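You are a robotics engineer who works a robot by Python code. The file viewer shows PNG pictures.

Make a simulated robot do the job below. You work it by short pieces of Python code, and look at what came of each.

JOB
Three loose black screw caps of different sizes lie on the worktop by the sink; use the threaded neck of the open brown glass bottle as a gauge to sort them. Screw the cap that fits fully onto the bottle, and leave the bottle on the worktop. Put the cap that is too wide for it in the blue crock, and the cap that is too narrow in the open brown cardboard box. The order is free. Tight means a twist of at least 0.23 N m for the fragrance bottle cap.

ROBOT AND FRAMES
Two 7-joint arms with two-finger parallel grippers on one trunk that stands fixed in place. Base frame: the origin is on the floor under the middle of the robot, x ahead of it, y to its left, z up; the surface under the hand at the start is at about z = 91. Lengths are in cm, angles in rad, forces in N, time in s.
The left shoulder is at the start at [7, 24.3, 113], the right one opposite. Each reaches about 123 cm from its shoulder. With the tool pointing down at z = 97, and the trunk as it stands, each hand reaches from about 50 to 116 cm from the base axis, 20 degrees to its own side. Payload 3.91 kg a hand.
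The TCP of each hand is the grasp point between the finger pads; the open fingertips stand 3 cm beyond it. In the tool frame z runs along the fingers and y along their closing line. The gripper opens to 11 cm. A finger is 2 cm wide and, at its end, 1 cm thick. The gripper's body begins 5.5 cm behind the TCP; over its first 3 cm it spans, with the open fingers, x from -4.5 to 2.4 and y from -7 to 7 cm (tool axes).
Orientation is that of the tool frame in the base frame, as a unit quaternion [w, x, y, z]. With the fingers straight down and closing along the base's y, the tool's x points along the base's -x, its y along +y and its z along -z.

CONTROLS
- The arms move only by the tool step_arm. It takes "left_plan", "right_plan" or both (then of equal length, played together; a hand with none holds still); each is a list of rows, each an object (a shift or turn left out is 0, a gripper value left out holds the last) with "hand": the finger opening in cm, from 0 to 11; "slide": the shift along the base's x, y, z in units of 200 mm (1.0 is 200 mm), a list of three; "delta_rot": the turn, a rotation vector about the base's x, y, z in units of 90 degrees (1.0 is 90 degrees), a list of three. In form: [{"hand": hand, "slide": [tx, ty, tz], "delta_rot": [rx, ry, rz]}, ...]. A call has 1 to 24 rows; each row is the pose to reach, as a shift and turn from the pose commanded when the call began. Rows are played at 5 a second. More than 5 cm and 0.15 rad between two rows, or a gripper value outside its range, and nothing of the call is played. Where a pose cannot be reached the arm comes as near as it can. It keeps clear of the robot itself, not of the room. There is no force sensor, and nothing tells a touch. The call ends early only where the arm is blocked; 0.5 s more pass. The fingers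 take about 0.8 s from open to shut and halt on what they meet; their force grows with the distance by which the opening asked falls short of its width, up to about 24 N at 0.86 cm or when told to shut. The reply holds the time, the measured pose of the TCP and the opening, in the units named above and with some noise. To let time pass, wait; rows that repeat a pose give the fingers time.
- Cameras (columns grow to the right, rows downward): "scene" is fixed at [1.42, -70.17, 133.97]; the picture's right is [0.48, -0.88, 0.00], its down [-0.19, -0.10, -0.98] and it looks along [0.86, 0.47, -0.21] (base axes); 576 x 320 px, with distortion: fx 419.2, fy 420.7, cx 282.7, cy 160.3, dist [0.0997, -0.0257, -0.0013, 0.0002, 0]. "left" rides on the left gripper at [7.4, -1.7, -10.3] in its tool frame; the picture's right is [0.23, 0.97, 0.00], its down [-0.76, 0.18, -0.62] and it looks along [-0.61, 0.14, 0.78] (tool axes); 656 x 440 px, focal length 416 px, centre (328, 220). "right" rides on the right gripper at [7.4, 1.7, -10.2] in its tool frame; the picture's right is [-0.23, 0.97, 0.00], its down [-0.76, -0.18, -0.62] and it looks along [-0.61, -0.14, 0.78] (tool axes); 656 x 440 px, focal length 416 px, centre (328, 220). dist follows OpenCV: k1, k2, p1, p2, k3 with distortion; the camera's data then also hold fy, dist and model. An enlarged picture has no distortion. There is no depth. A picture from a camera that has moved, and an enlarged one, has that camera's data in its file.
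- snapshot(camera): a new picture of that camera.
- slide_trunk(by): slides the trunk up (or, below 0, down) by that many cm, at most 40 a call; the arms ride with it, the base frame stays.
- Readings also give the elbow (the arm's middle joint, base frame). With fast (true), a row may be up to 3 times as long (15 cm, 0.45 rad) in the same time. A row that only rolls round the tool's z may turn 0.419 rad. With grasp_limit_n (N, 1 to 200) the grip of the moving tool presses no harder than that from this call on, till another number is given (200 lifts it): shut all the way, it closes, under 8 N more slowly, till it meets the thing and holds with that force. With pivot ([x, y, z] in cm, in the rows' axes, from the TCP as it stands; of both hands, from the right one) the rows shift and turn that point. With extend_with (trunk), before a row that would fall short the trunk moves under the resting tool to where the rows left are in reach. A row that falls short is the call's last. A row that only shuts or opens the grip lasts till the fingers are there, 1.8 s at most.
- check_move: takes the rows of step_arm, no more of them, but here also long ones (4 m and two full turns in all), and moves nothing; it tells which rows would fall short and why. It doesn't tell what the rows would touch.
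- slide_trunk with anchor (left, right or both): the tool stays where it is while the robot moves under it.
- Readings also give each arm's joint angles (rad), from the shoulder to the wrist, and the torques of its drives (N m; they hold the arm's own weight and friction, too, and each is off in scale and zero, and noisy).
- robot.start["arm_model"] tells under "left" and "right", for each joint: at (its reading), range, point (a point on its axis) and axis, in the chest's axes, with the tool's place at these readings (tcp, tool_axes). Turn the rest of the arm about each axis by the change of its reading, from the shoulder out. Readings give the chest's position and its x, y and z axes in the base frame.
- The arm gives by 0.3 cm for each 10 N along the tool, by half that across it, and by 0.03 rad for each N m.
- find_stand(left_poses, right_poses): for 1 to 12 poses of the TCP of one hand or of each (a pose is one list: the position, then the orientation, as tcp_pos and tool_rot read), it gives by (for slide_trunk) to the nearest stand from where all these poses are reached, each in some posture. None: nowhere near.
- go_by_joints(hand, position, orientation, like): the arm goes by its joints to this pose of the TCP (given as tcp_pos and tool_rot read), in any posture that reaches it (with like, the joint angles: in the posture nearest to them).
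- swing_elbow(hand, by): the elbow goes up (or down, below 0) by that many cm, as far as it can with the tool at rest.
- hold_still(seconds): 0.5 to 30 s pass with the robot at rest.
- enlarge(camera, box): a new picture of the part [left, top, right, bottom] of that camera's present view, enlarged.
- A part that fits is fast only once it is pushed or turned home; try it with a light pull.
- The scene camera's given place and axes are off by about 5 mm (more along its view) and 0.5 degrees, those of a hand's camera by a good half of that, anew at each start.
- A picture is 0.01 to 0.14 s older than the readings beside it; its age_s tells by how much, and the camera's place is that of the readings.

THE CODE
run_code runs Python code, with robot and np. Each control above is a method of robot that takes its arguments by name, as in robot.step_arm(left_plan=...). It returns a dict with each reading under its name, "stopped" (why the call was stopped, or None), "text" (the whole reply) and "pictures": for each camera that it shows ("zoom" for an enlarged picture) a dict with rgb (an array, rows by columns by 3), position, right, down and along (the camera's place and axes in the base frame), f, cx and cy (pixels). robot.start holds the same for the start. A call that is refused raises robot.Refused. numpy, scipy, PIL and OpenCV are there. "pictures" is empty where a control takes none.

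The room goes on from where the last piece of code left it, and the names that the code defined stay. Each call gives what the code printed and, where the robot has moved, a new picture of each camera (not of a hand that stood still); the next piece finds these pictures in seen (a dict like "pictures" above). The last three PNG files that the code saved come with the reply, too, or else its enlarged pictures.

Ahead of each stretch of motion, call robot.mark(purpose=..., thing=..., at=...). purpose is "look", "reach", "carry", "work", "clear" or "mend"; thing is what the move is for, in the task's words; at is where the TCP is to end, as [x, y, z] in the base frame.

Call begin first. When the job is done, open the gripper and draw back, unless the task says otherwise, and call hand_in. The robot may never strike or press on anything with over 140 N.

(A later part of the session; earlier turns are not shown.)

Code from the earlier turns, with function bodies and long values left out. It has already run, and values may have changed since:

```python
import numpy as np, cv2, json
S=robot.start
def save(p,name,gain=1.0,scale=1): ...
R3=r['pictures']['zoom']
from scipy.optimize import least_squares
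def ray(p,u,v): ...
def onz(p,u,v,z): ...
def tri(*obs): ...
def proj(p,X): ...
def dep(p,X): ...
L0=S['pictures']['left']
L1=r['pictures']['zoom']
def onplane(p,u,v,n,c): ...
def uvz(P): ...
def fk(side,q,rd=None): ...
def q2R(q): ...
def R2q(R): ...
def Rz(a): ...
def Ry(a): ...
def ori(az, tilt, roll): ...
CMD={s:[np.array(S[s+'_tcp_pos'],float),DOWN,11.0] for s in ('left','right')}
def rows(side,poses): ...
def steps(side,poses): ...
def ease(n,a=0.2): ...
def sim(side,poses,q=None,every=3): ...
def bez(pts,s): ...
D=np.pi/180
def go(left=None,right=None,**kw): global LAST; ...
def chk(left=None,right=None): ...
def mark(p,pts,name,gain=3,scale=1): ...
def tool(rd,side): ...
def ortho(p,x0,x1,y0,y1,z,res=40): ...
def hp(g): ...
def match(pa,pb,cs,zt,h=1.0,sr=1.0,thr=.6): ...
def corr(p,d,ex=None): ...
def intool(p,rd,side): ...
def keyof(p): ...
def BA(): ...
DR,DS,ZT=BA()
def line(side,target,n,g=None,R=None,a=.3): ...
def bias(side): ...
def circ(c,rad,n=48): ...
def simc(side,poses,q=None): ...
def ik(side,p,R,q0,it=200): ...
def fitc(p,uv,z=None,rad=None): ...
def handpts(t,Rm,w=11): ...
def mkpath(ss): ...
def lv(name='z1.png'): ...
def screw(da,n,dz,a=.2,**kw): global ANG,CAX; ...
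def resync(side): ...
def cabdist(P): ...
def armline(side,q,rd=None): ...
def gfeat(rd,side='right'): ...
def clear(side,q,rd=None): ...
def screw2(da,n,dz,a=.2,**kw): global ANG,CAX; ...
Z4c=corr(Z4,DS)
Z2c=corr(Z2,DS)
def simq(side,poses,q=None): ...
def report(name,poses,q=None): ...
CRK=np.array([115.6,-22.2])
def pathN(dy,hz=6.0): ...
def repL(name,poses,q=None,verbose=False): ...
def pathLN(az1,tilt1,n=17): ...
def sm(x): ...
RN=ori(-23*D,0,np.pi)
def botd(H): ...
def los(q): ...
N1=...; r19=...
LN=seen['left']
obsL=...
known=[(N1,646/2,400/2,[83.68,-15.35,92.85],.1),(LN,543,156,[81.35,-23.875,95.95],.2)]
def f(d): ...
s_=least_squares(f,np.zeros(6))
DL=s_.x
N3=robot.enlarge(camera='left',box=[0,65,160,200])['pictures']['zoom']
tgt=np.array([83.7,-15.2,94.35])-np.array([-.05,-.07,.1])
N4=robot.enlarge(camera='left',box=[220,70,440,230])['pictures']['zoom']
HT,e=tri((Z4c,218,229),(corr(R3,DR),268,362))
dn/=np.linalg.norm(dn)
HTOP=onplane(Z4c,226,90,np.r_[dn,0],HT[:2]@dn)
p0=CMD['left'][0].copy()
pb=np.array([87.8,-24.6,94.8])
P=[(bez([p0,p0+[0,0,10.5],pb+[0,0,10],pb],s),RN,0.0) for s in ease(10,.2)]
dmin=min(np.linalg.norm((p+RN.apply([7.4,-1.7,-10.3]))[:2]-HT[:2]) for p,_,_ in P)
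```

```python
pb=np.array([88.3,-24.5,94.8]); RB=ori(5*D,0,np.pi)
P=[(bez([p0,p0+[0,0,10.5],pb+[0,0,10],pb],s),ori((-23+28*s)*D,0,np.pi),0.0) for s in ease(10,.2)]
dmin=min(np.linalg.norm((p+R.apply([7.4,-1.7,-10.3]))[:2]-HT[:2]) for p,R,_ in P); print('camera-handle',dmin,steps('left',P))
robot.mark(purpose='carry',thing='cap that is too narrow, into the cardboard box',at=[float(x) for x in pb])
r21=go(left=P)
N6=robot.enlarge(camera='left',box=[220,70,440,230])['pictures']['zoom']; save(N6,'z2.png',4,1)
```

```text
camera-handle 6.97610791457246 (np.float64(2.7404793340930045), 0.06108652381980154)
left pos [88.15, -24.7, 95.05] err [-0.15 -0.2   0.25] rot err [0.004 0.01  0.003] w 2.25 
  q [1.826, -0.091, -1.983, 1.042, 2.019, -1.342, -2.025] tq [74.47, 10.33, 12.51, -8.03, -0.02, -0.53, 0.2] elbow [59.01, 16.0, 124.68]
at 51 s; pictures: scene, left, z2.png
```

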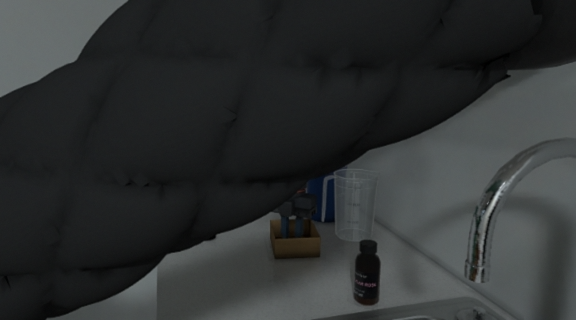

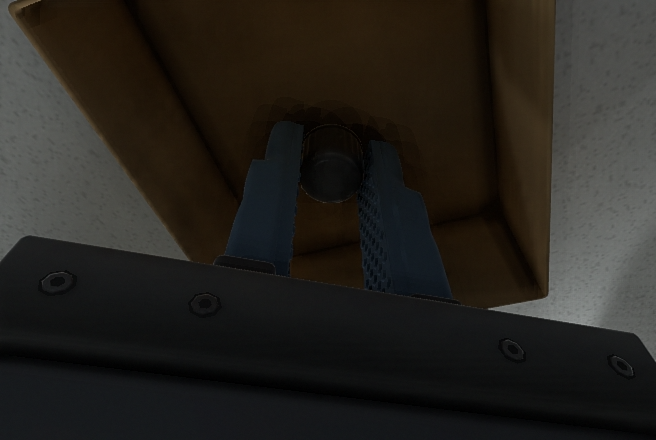

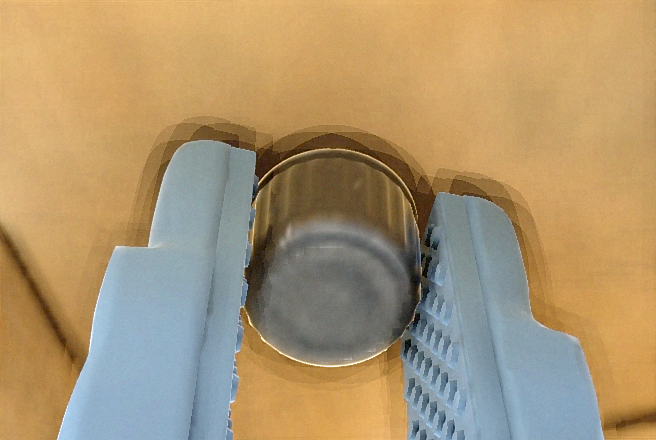

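```python
p0=CMD['left'][0].copy(); pw=np.array([83.7,-1.08,94.25])-np.array([-.05,-.05,.08])
robot.mark(purpose='clear',thing='cap that is too narrow',at=[float(x) for x in p0])
r22=go(left=[(p0,RB,3.8)])
N7=robot.enlarge(camera='left',box=[220,70,440,230])['pictures']['zoom']; save(N7,'z1.png',4,1)
P=[(bez([p0,p0+[0,0,13],pw+[0,0,11],pw],s),RB,3.8+3.9*sm((s-.25)/.45)) for s in ease(14,.25)]
print(steps('left',P)); print(np.array([[*p,g] for p,_,g in P]).round(1))
robot.mark(purpose='reach',thing='cap that is too wide',at=[float(x) for x in pw])
r23=go(left=P)
N8=robot.enlarge(camera='left',box=[180,60,480,260])['pictures']['zoom']
tp,tR=tool(r23,'left')
mark(corr(N8,DL),np.r_[circ([tp[0],tp[1],92.15],2.75),circ([tp[0],tp[1],91],2.8)],'z2.png',4,2)
```

```text
left pos [88.26, -24.68, 94.89] err [-0.04 -0.18  0.09] rot err [0.004 0.01  0.005] w 3.78 
  q [1.827, -0.094, -1.997, 1.042, 2.032, -1.333, -2.028] tq [75.79, 8.87, 12.87, -8.07, -0.16, -0.49, 0.35] elbow [59.2, 15.95, 125.03]
(np.float64(3.396119251630794), 0.0)
[[ 88.3 -24.5  95.3   3.8]
 [ 88.3 -24.3  96.8   3.8]
 [ 88.1 -23.5  98.9   3.8]
 [ 87.8 -21.7 101.1   3.8]
 [ 87.3 -19.1 102.6   4.2]
 [ 86.7 -16.1 103.4   5. ]
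 [ 86.  -12.8 103.5   6. ]
 [ 85.4  -9.5 102.9   7. ]
 [ 84.8  -6.4 101.8   7.6]
 [ 84.3  -3.8 100.1   7.7]
 [ 83.9  -2.   97.8   7.7]
 [ 83.8  -1.2  95.9   7.7]
 [ 83.8  -1.   94.6   7.7]
 [ 83.8  -1.   94.2   7.7]]
left pos [83.73, -1.06, 94.15] err [-0.02 -0.03 -0.02] rot err [0.004 0.002 0.001] w 7.66 
  q [1.929, 0.332, -2.066, 1.541, 1.934, -1.229, -1.993] tq [70.45, 3.94, 14.63, -6.6, -0.23, -0.22, 0.28] elbow [56.35, 38.6, 129.36]
at 54 s; pictures: scene, left, z1.png, z2.png
```

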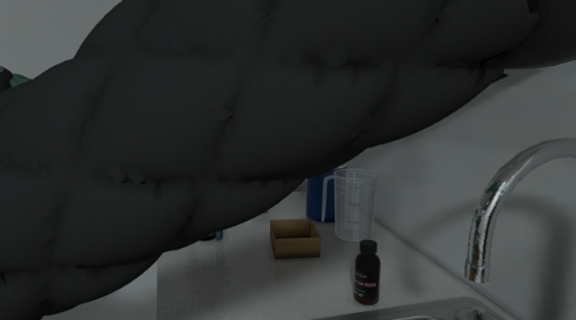

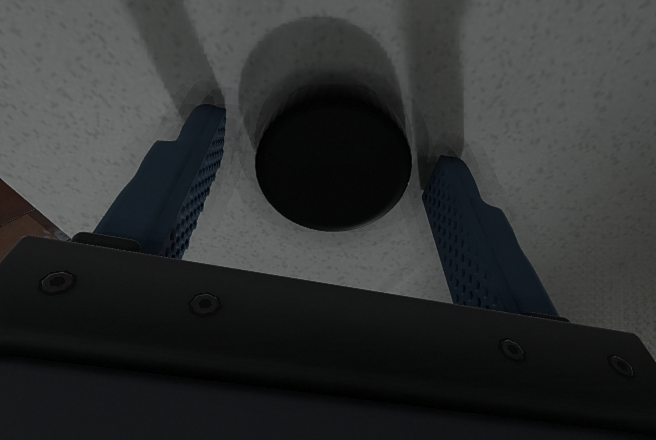

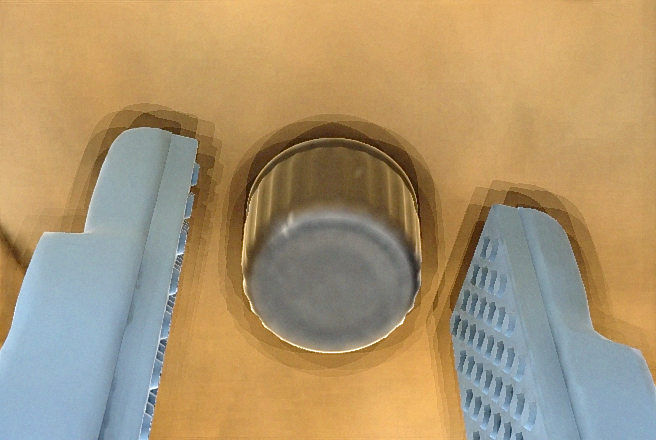

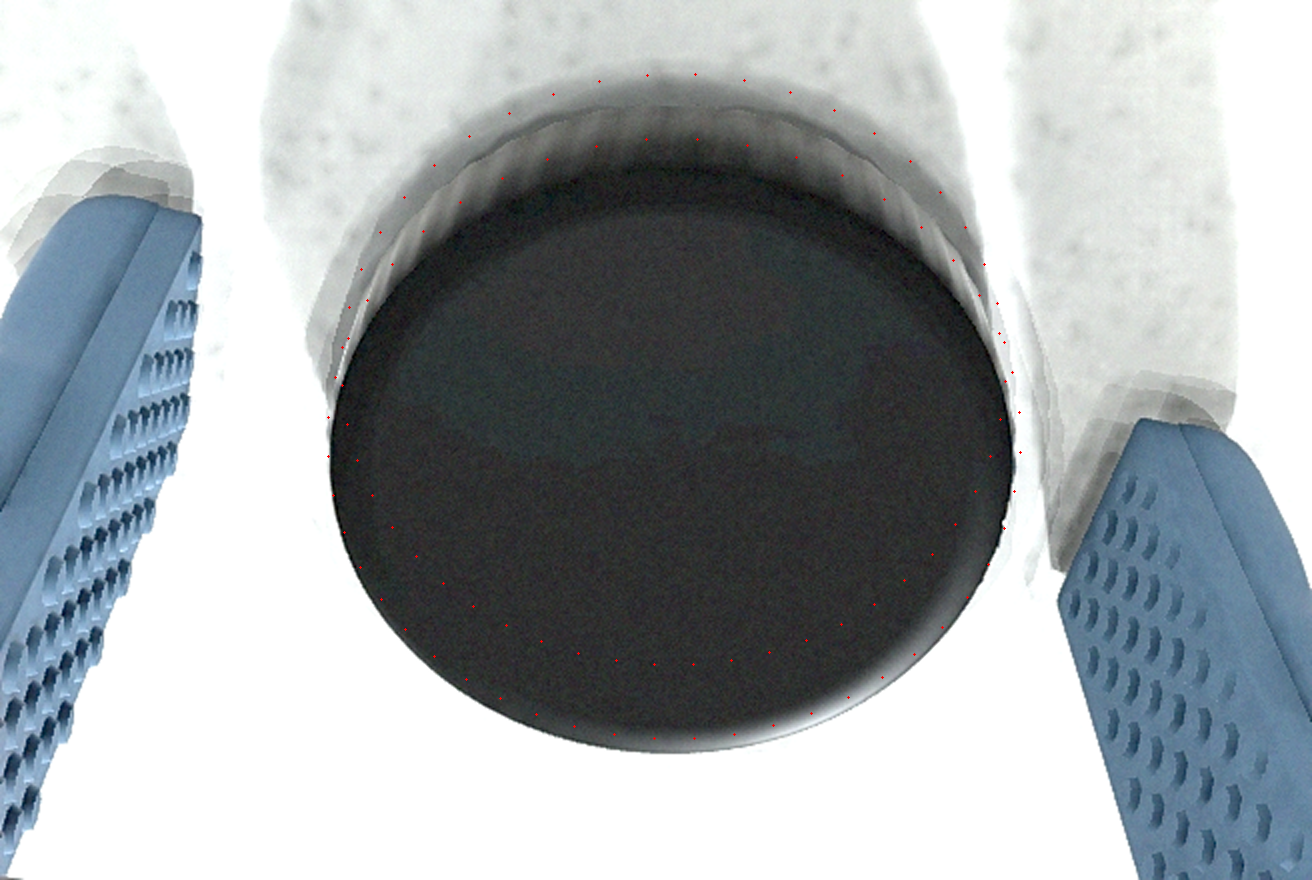

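```python
p0=CMD['left'][0].copy()
r24=go(left=[(p0,RB,0.0)])
AZC=-23*D; dirc=np.array([np.cos(AZC),np.sin(AZC),0])
RC=ori(AZC,54*D,np.pi)
pc=np.r_[CRK,112.0]-dirc*1.6
P=[(bez([p0,p0+[0,0,9],[97,-11,116],pc],s),ori((5-28*sm(s/.9))*D,54*sm((s-.08)/.92)*D,np.pi),0.0) for s in ease(16,.3)]
repL('crock',P); t=chk(left=P)
CAPP=np.array([[2.8*np.cos(a),2.8*np.sin(a),z] for a in np.arange(16)*np.pi/8 for z in (2,3.2)])
def cyld(H,c,r,ztop): return np.min(np.hypot(np.maximum(np.hypot(H[:,0]-c[0],H[:,1]-c[1])-r,0),np.maximum(H[:,2]-ztop,0)))
for p,R,g in P[6:]:
    H=np.r_[handpts(p,R.as_matrix(),5.5),p+R.apply(CAPP)]; print(p.round(1),'crock',round(cyld(H,CRK,6.5,106.9),1),'jug',round(cyld(H,[104.9,-35.2],6,108.2),1),'handle',round(cyld(H,[99.3,-29.3],2,107.5),1))
mark(corr(L1,DL),np.r_[circ([*CRK,106.9],6.4,96),circ([*CRK,91],6.2,96)],'z1.png',2.5,1)
mark(Z4c,np.r_[circ([*CRK,106.9],6.4,96),circ([*CRK,91],6.2,96)],'z2.png',1.8,2)
```

```text
left pos [83.76, -1.08, 94.2] err [ 0.01 -0.05  0.03] rot err [0.006 0.004 0.001] w 5.4 
  q [1.927, 0.332, -2.065, 1.538, 1.936, -1.232, -1.995] tq [68.03, 3.42, 14.02, -6.16, 0.17, -0.51, 0.33] elbow [56.35, 38.6, 129.36]
crock cab 15.6 arm zmin 114.2 err 0.0 end q [ 1.8  -0.11 -1.89  0.65  1.57 -0.67 -2.62] elbow [ 59.  15. 124.] j7 min -2.62 |j6|min 0.67
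L (np.float64(4.694305600277149), 0.12829498497934022)
every row is in reach
[ 89.8  -5.4 105.8] crock 20.7 jug 21.8 handle 18.0
[ 92.5  -7.3 108. ] crock 17.2 jug 20.0 handle 16.5
[ 95.6  -9.5 109.8] crock 13.3 jug 16.7 handle 13.6
[ 99.1 -11.9 111.3] crock 9.5 jug 13.4 handle 11.1
[102.9 -14.4 112.3] crock 6.3 jug 10.5 handle 9.5
[106.8 -16.9 112.7] crock 3.4 jug 8.3 handle 8.8
[109.9 -18.9 112.7] crock 1.6 jug 7.2 handle 7.0
[112.2 -20.4 112.4] crock 1.3 jug 6.6 handle 6.4
[113.7 -21.3 112.1] crock 1.1 jug 5.5 handle 6.3
[114.1 -21.6 112. ] crock 1.0 jug 5.2 handle 6.4
at 55 s; pictures: scene, left, z1.png, z2.png
```

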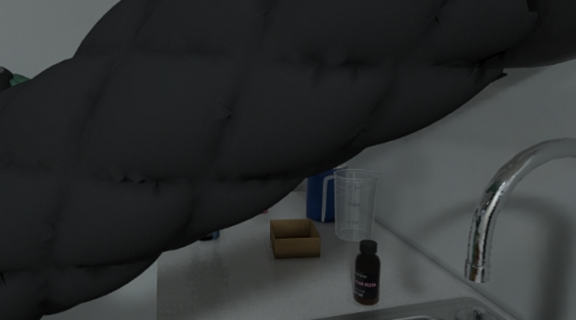

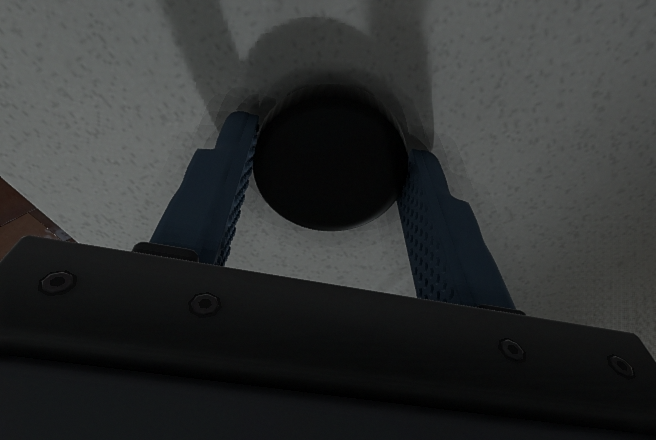

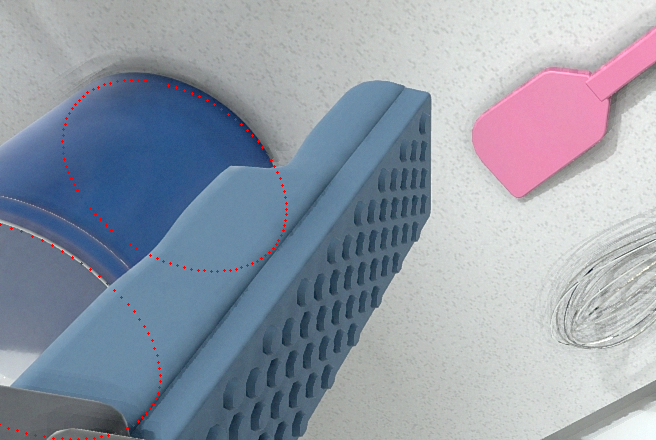

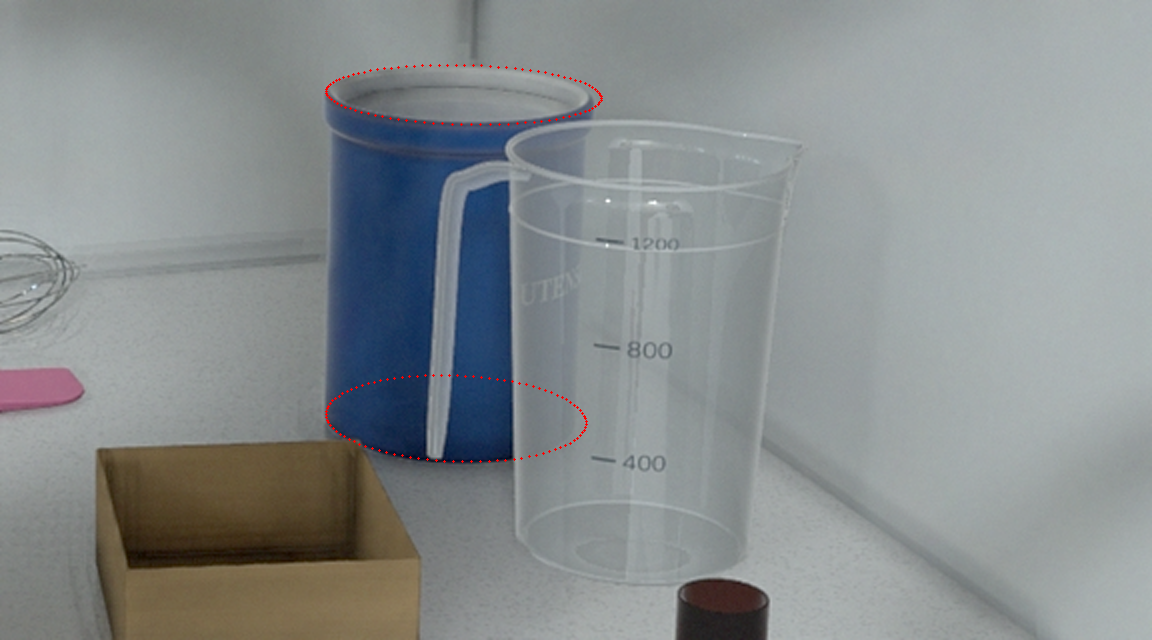

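```python
CRK=np.array([115.35,-22.1])
pc=np.r_[CRK,112.3]-dirc*1.8
P=[(bez([p0,p0+[0,0,9],[98,-11.5,118.5],pc],s),ori((5-28*sm(s/.9))*D,54*sm((s-.08)/.92)*D,np.pi),0.0) for s in ease(17,.3)]
print(steps('left',P),[float(round(cyld(np.r_[handpts(p,R.as_matrix(),5.5),p+R.apply(CAPP)],CRK,6.4,106.9),1)) for p,R,g in P[8:]])
robot.mark(purpose='carry',thing='cap that is too wide, into the blue crock',at=[113.9,-21.5,107.6])
r25=go(left=P)
O1=robot.snapshot(camera='left')['pictures']['left']
mark(corr(O1,DL),np.r_[circ([*CRK,106.9],6.2,96),circ([*CRK,105.5],5.2,48)],'z1.png',3,2)
```

```text
(np.float64(4.357503815747692), 0.12092312916532906) [14.9, 11.4, 8.5, 6.1, 3.3, 2.2, 1.8, 1.4, 1.3]
left pos [113.5, -21.67, 112.34] err [-0.19 -0.27  0.04] rot err [ 0.004  0.01  -0.002] w 0.03 
  q [1.815, -0.086, -1.904, 0.705, 1.548, -0.67, -2.578] tq [82.11, 9.71, 9.82, -7.52, -0.68, 0.34, 0.39] elbow [59.14, 16.04, 124.99]
at 60 s; pictures: scene, left, z1.png
```

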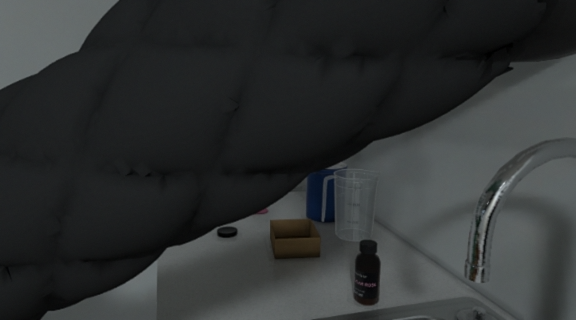

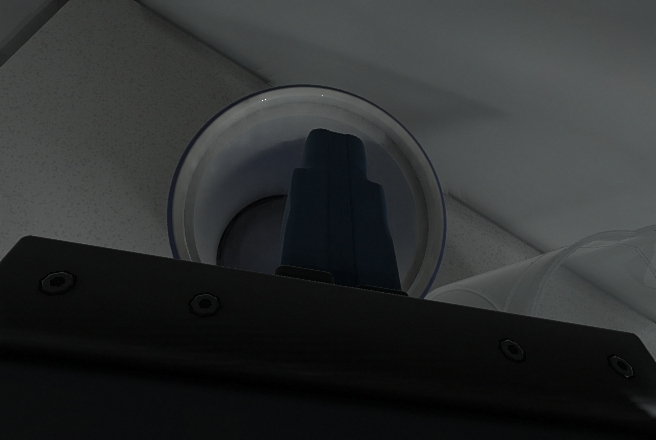

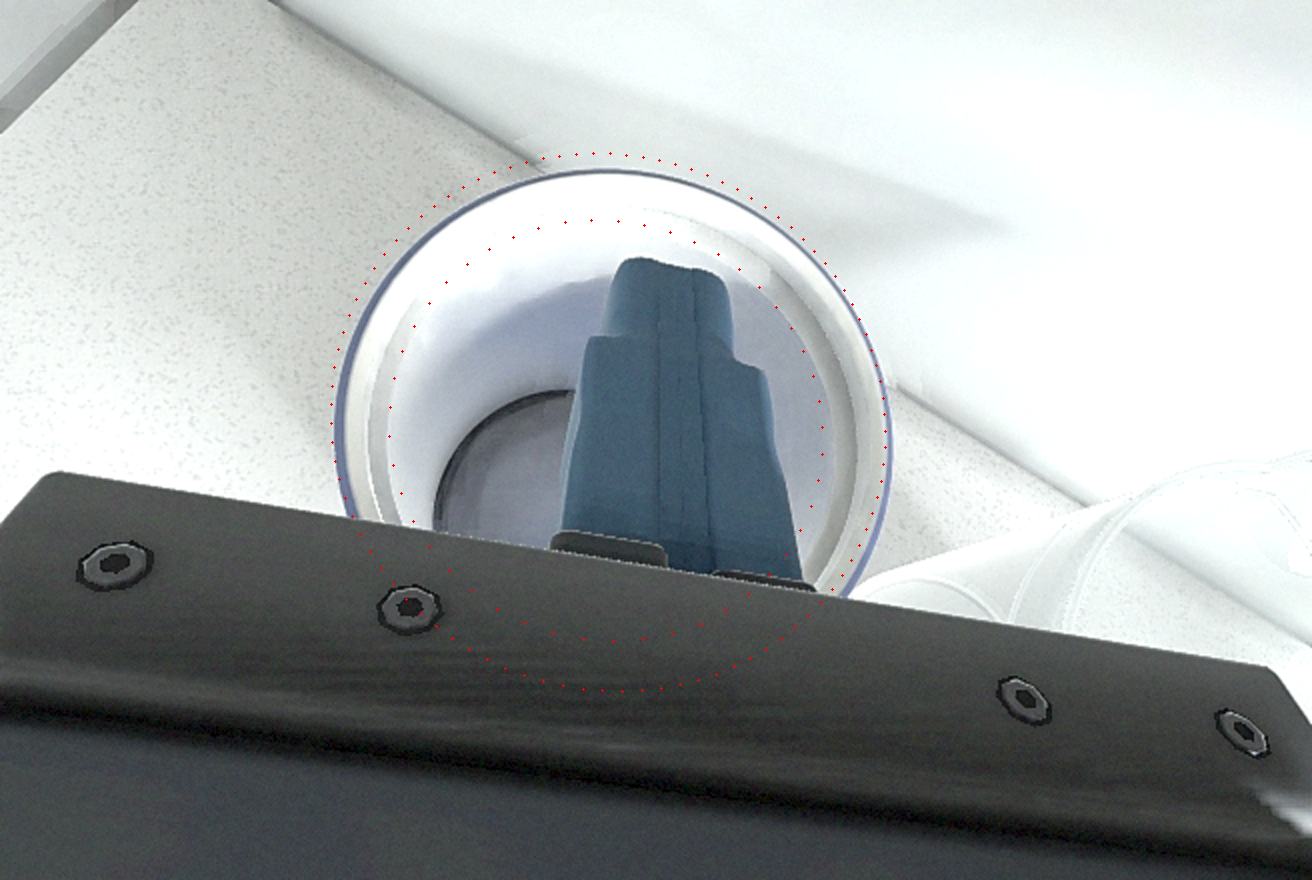

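```python
Q1=robot.enlarge(camera='scene',box=[190,205,286,259])['pictures']['zoom']; save(Q1,'z1.png',2.2,2)
save(N8,'z2.png',6,2)
print(r25['t'],r24['t'])
Qs=robot.snapshot(camera='scene')['pictures']['scene']; save(Qs,'z3.png',2,2)
```

```text
60.0 55.4
at 60 s; pictures: z1.png, z2.png, z3.png
```

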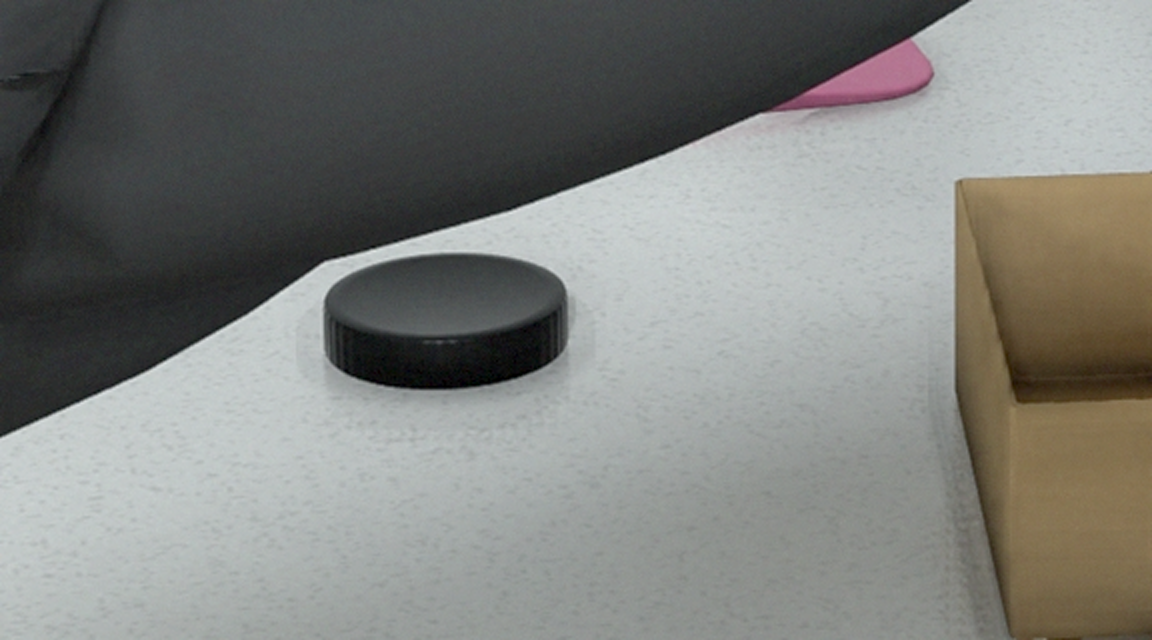

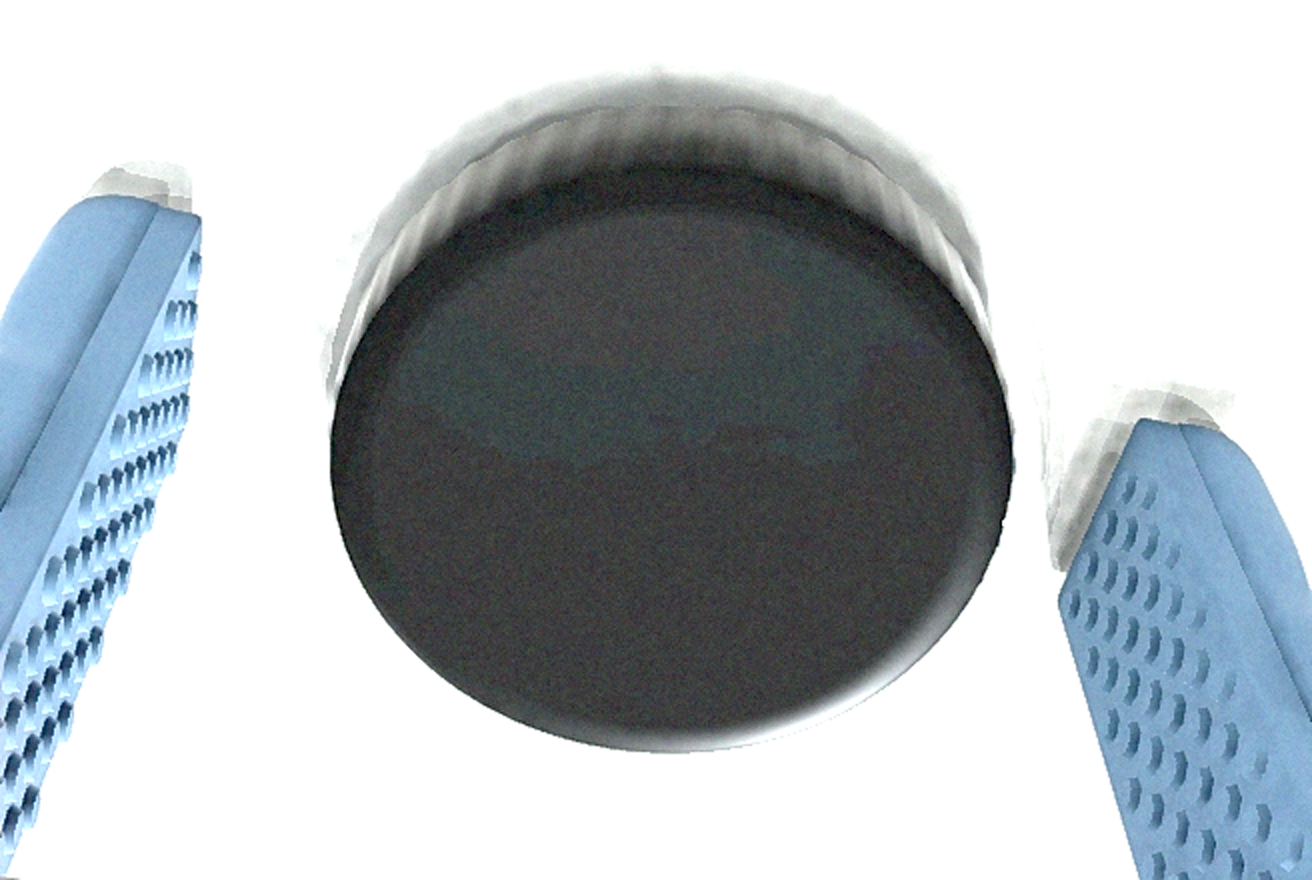

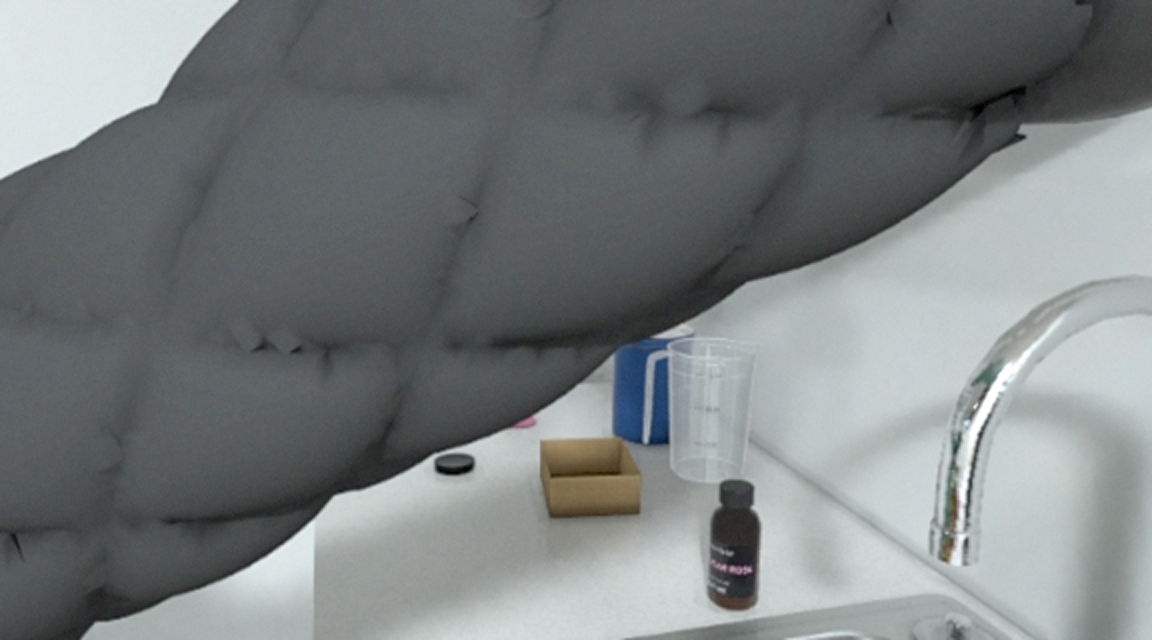

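```python
Q1c=corr(Q1,DS); Pq=onz(Q1c,445/2,388/2,91); dq=(Pq-Q1c['position'])[:2]; dq/=np.linalg.norm(dq)
Pw=onz(Z2c,176,129,91); dw_=(Pw-Z2c['position'])[:2]; dw_/=np.linalg.norm(dw_)
W2=Pq[:2]+dq*2.78+(np.array([83.6,-1.1])-(Pw[:2]+dw_*2.78)); print(W2)
p0=CMD['left'][0].copy(); ph=np.r_[W2,97.6]
RW=ori(-23*D,0,np.pi)
P=[(bez([p0,[100,-13,114],[*W2,106],ph],s),ori(-23*D,54*(1-sm(s/.92))*D,np.pi),7.6*sm(s/.6)) for s in ease(14,.3)]
repL('back',P); t=chk(left=P)
print([float(round(cyld(handpts(p,R.as_matrix(),g),CRK,6.4,106.9),1)) for p,R,g in P],[float(round(cyld(handpts(p,R.as_matrix(),g),[99.3,-29.3],2,107.5),1)) for p,R,g in P])
if 'every row is in reach' in t:
    robot.mark(purpose='mend',thing='cap that is too wide, picked up again',at=[float(W2[0]),float(W2[1]),94.0])
    r26=go(left=P)
    Q2=robot.enlarge(camera='left',box=[200,30,460,230])['pictures']['zoom']
    mark(corr(Q2,DL),np.r_[circ([*W2,92.1],2.72),circ([*W2,91],2.75)],'z1.png',5,2)
```

```text
[87.992 -4.874]
back cab 15.4 arm zmin 117.6 err 0.01 end q [ 1.89  0.26 -1.98  1.38  1.94 -1.33 -2.54] elbow [ 58.  35. 128.] j7 min -2.56 |j6|min 0.67
L (np.float64(4.5004759285648674), 0.13017542716981267)
every row is in reach
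[2.9, 3.0, 2.9, 3.9, 6.7, 10.5, 14.3, 17.7, 19.1, 18.7, 18.4, 18.4, 18.4, 18.3] [6.3, 6.4, 7.2, 9.2, 10.2, 10.8, 12.7, 15.0, 16.7, 17.7, 18.4, 18.4, 18.4, 18.4]
left pos [87.97, -4.86, 97.5] err [-0.02  0.01 -0.1 ] rot err [ 0.004  0.001 -0.003] w 7.57 
  q [1.887, 0.26, -1.977, 1.377, 1.936, -1.326, -2.536] tq [73.11, 4.36, 14.84, -8.04, -0.15, -0.46, 0.27] elbow [58.35, 35.04, 128.05]
at 64 s; pictures: scene, left, z1.png
```

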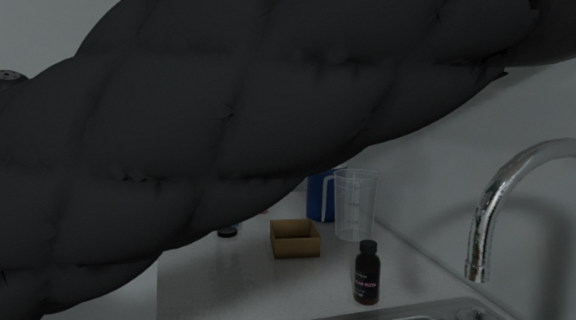

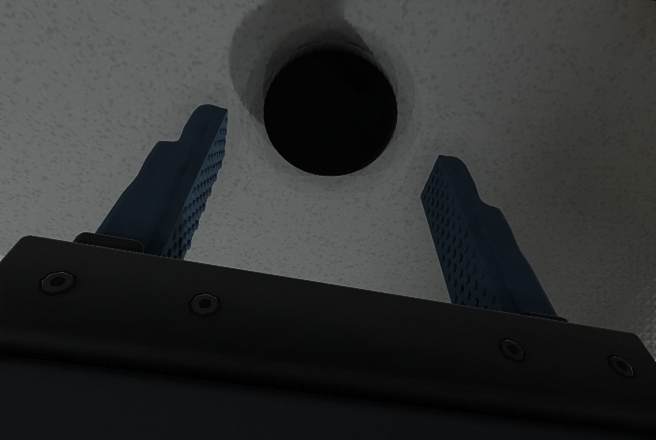

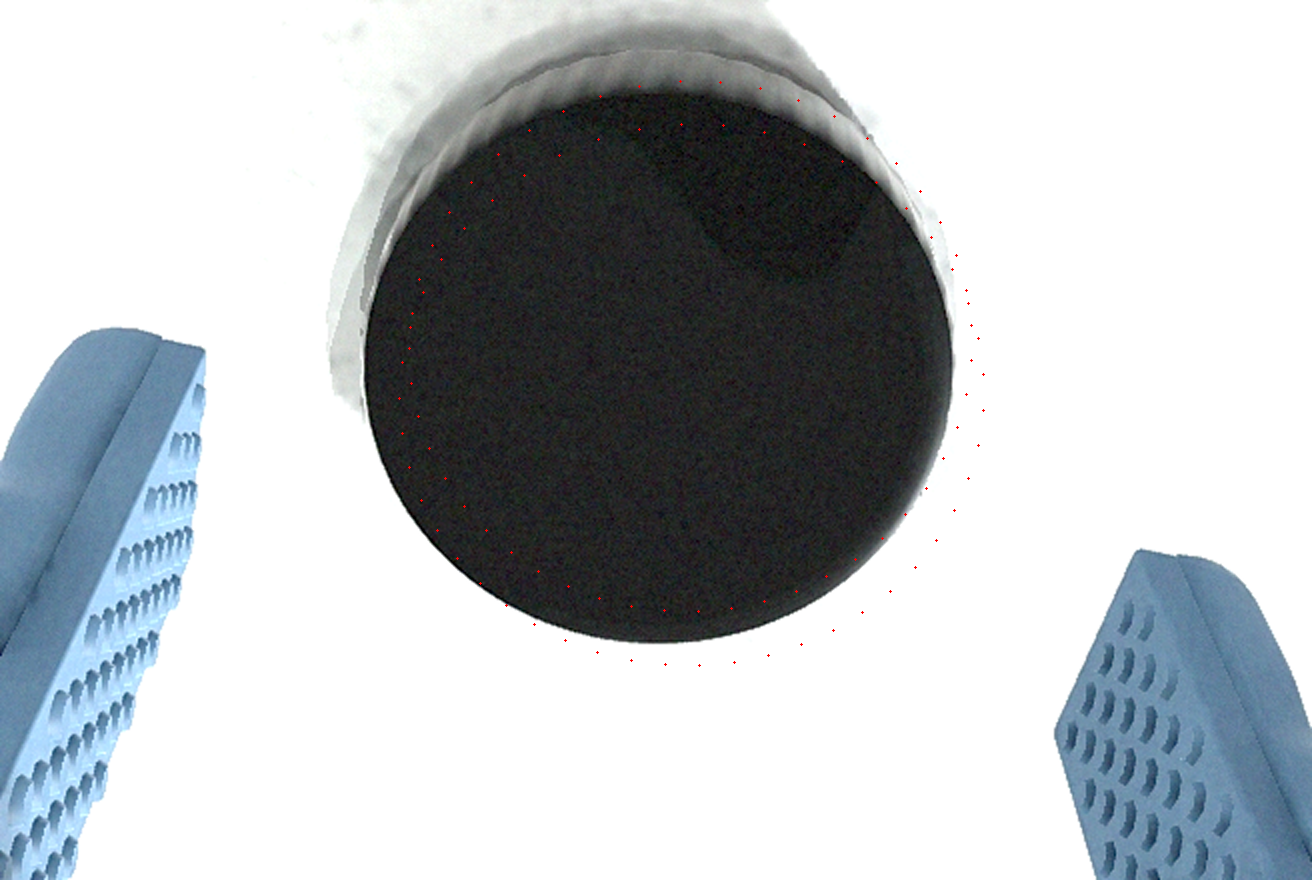

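```python
def outline(p,thr=None):
    g=cv2.GaussianBlur(cv2.cvtColor(p['rgb'],cv2.COLOR_RGB2GRAY),(0,0),1.2); m=(g<(thr or 14)).astype(np.uint8)
    m=cv2.morphologyEx(m,cv2.MORPH_OPEN,np.ones((7,7),np.uint8)); cs,_=cv2.findContours(m,cv2.RETR_EXTERNAL,cv2.CHAIN_APPROX_NONE); return max(cs,key=cv2.contourArea)[:,0]+.5
top=np.array([(364,375),(400,235),(500,130),(660,92),(820,135),(920,235),(953,370),(920,495),(820,592),(660,643),(500,600),(400,500)])/2
c,e=fitc(corr(Q2,DL),top,z=92.1); print(c,e, fitc(corr(Q2,DL),np.array([(365,300),(410,183),(510,92),(650,49),(790,80),(870,140)])/2,z=91))
print('first grasp',fitc(corr(N8,DL),np.array([(330,450),(385,295),(520,195),(670,165),(830,200),(960,300),(1013,460),(950,635),(820,720),(670,752),(500,710),(385,610)])/2,z=92.1),r23['left_tcp_pos'])
tgt=np.r_[c[:2],94.0]
r27=go(left=line('left',tgt,4,g=7.0))
Q3=robot.enlarge(camera='left',box=[180,60,480,260])['pictures']['zoom']
tp,tR=tool(r27,'left')
mark(corr(Q3,DL),np.r_[circ([tp[0],tp[1],92.1],2.75),circ([tp[0],tp[1],91],2.8)],'z1.png',4,2)
Q4=robot.enlarge(camera='scene',box=[190,205,286,259])['pictures']['zoom']; save(Q4,'z2.png',2.2,2)
```

```text
[88.325 -4.617  2.718] 0.0409427918903047 (array([88.191, -4.587,  2.852]), np.float64(0.021610706382518607))
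first grasp (array([83.539, -1.119,  2.739]), np.float64(0.04384067911098466)) [83.73, -1.06, 94.15]
left pos [88.28, -4.67, 94.08] err [-0.04 -0.05  0.08] rot err [ 0.007  0.005 -0.003] w 6.96 
  q [1.848, 0.255, -1.991, 1.368, 1.909, -1.299, -2.538] tq [75.33, 4.2, 14.33, -7.07, -0.1, -0.45, 0.44] elbow [58.6, 34.76, 126.35]
at 65 s; pictures: scene, left, z1.png, z2.png
```

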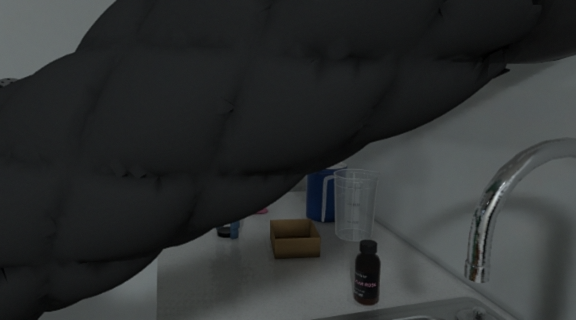

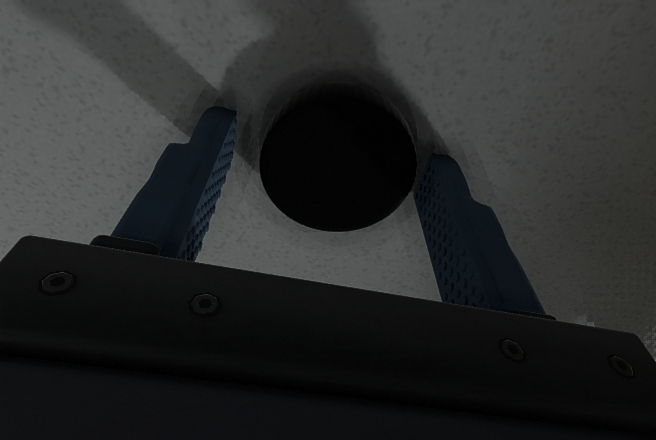

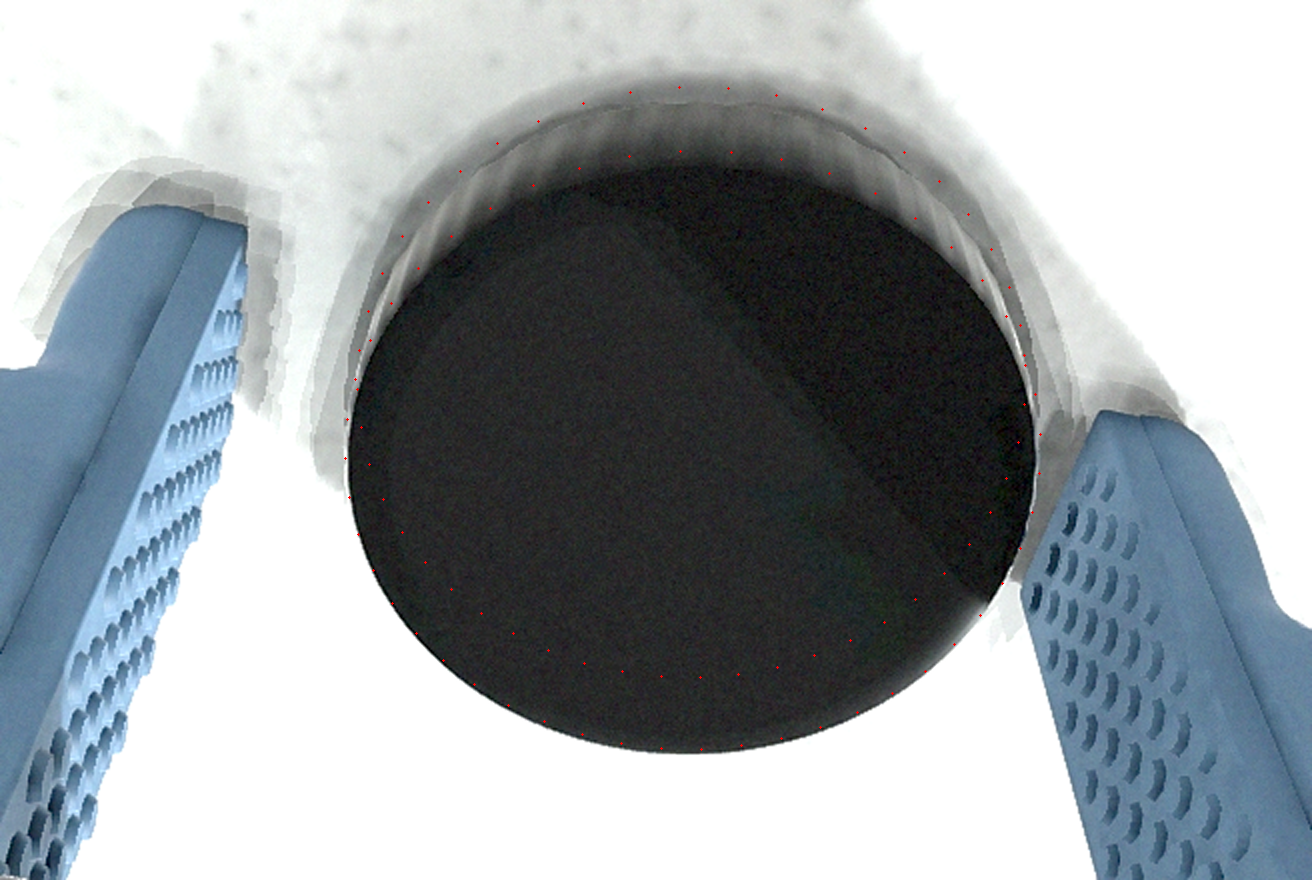

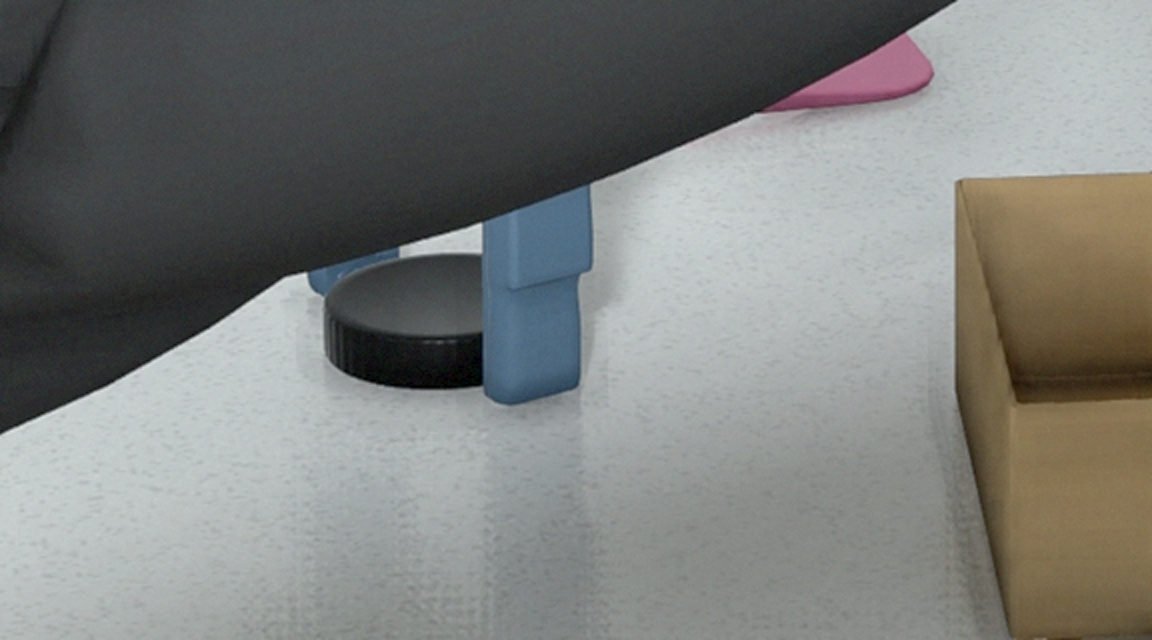

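```python
Q4c=corr(Q4,DS); tp,tR=tool(r27,'left')
cc=np.array([88.25,-4.63])
capuv=proj(Q4c,circ([*cc,91],2.78,200))*2; print('cap pred: left,right,bottom',capuv[:,0].min(),capuv[:,0].max(),capuv[:,1].max(),' seen 324,568,388')
for y in (3.56,4.1,4.45):
    E=tp+tR.apply(np.array([[x,y,3] for x in (-.94,.94)])); E2=E.copy(); E2[:,2]=91
    print(y,(proj(Q4c,E)*2).round(0).tolist(),'on table',(proj(Q4c,E2)*2).round(0).tolist(),E[:,2])
Q5=robot.enlarge(camera='scene',box=[212,218,248,242])['pictures']['zoom']; save(Q5,'z2.png',2.2,2)
Q6=robot.enlarge(camera='left',box=[400,130,490,210])['pictures']['zoom']; save(Q6,'z1.png',3,1)
print(r27['left_joint torques'],r26['left_joint torques'])
```

```text
cap pred: left,right,bottom 315.51622664564036 560.6432561624753 390.13287952150813  seen 324,568,388
3.56 [[484.0, 398.0], [557.0, 378.0]] on table [[485.0, 401.0], [557.0, 381.0]] [91.07  91.057]
4.1 [[497.0, 405.0], [570.0, 386.0]] on table [[497.0, 408.0], [570.0, 388.0]] [91.068 91.054]
4.45 [[505.0, 410.0], [578.0, 391.0]] on table [[505.0, 413.0], [578.0, 393.0]] [91.066 91.053]
[75.33, 4.2, 14.33, -7.07, -0.1, -0.45, 0.44] [73.11, 4.36, 14.84, -8.04, -0.15, -0.46, 0.27]
at 65 s; pictures: z2.png, z1.png
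```

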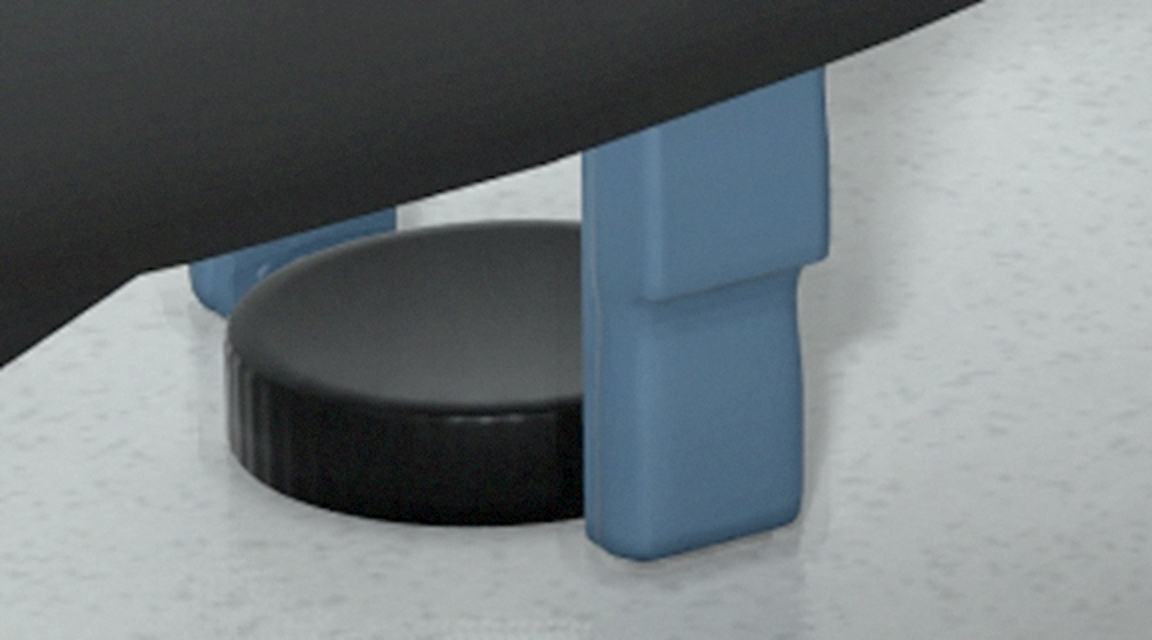

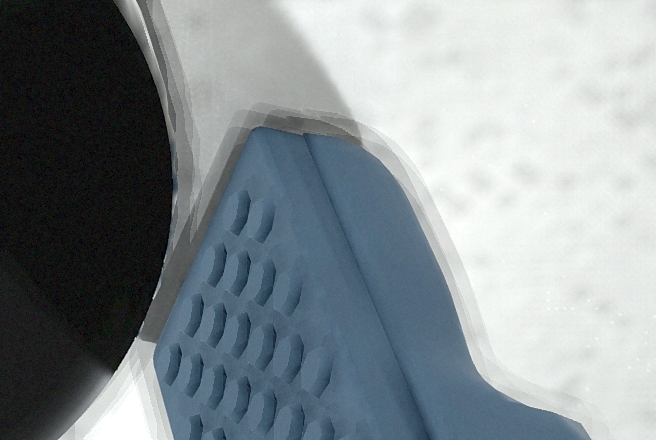

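```python
p0=CMD['left'][0]+[-0.04,0,-0.12]
r28=go(left=[(p0,RW,6.4),(p0,RW,0.0)],grasp_limit_n=8)
T1=robot.enlarge(camera='left',box=[220,70,440,240])['pictures']['zoom']; save(T1,'z1.png',4,1)
r29=go(left=line('left',p0+[0.6,-0.3,4.5],4))
T2=robot.enlarge(camera='left',box=[220,70,440,240])['pictures']['zoom']; save(T2,'z2.png',4,1)
T3=robot.enlarge(camera='scene',box=[205,200,259,236])['pictures']['zoom']; save(T3,'z3.png',2.2,2)
for T in (T1,T2):
    o=outline(T,16); print(o.min(0),o.max(0))
print(r28['t'],r29['t'])
```

```text
left pos [88.26, -4.67, 94.03] err [-0.02 -0.05  0.15] rot err [0.003 0.005 0.005] w 5.43 
  q [1.854, 0.253, -2.002, 1.367, 1.923, -1.29, -2.536] tq [70.01, 4.46, 12.84, -6.69, 0.12, -0.48, 0.24] elbow [58.48, 34.39, 126.28]
left pos [88.7, -5.08, 98.36] err [-0.18 -0.16 -0.02] rot err [0.006 0.007 0.005] w 5.45 
  q [1.888, 0.246, -1.974, 1.34, 1.951, -1.342, -2.552] tq [72.69, 5.37, 14.87, -6.81, 0.04, -0.44, 0.52] elbow [58.17, 34.22, 128.17]
[127.5  49.5] [553.5 416.5]
[122.5  52.5] [555.5 414.5]
66.9 67.9
at 68 s; pictures: scene, left, z1.png, z2.png, z3.png
```

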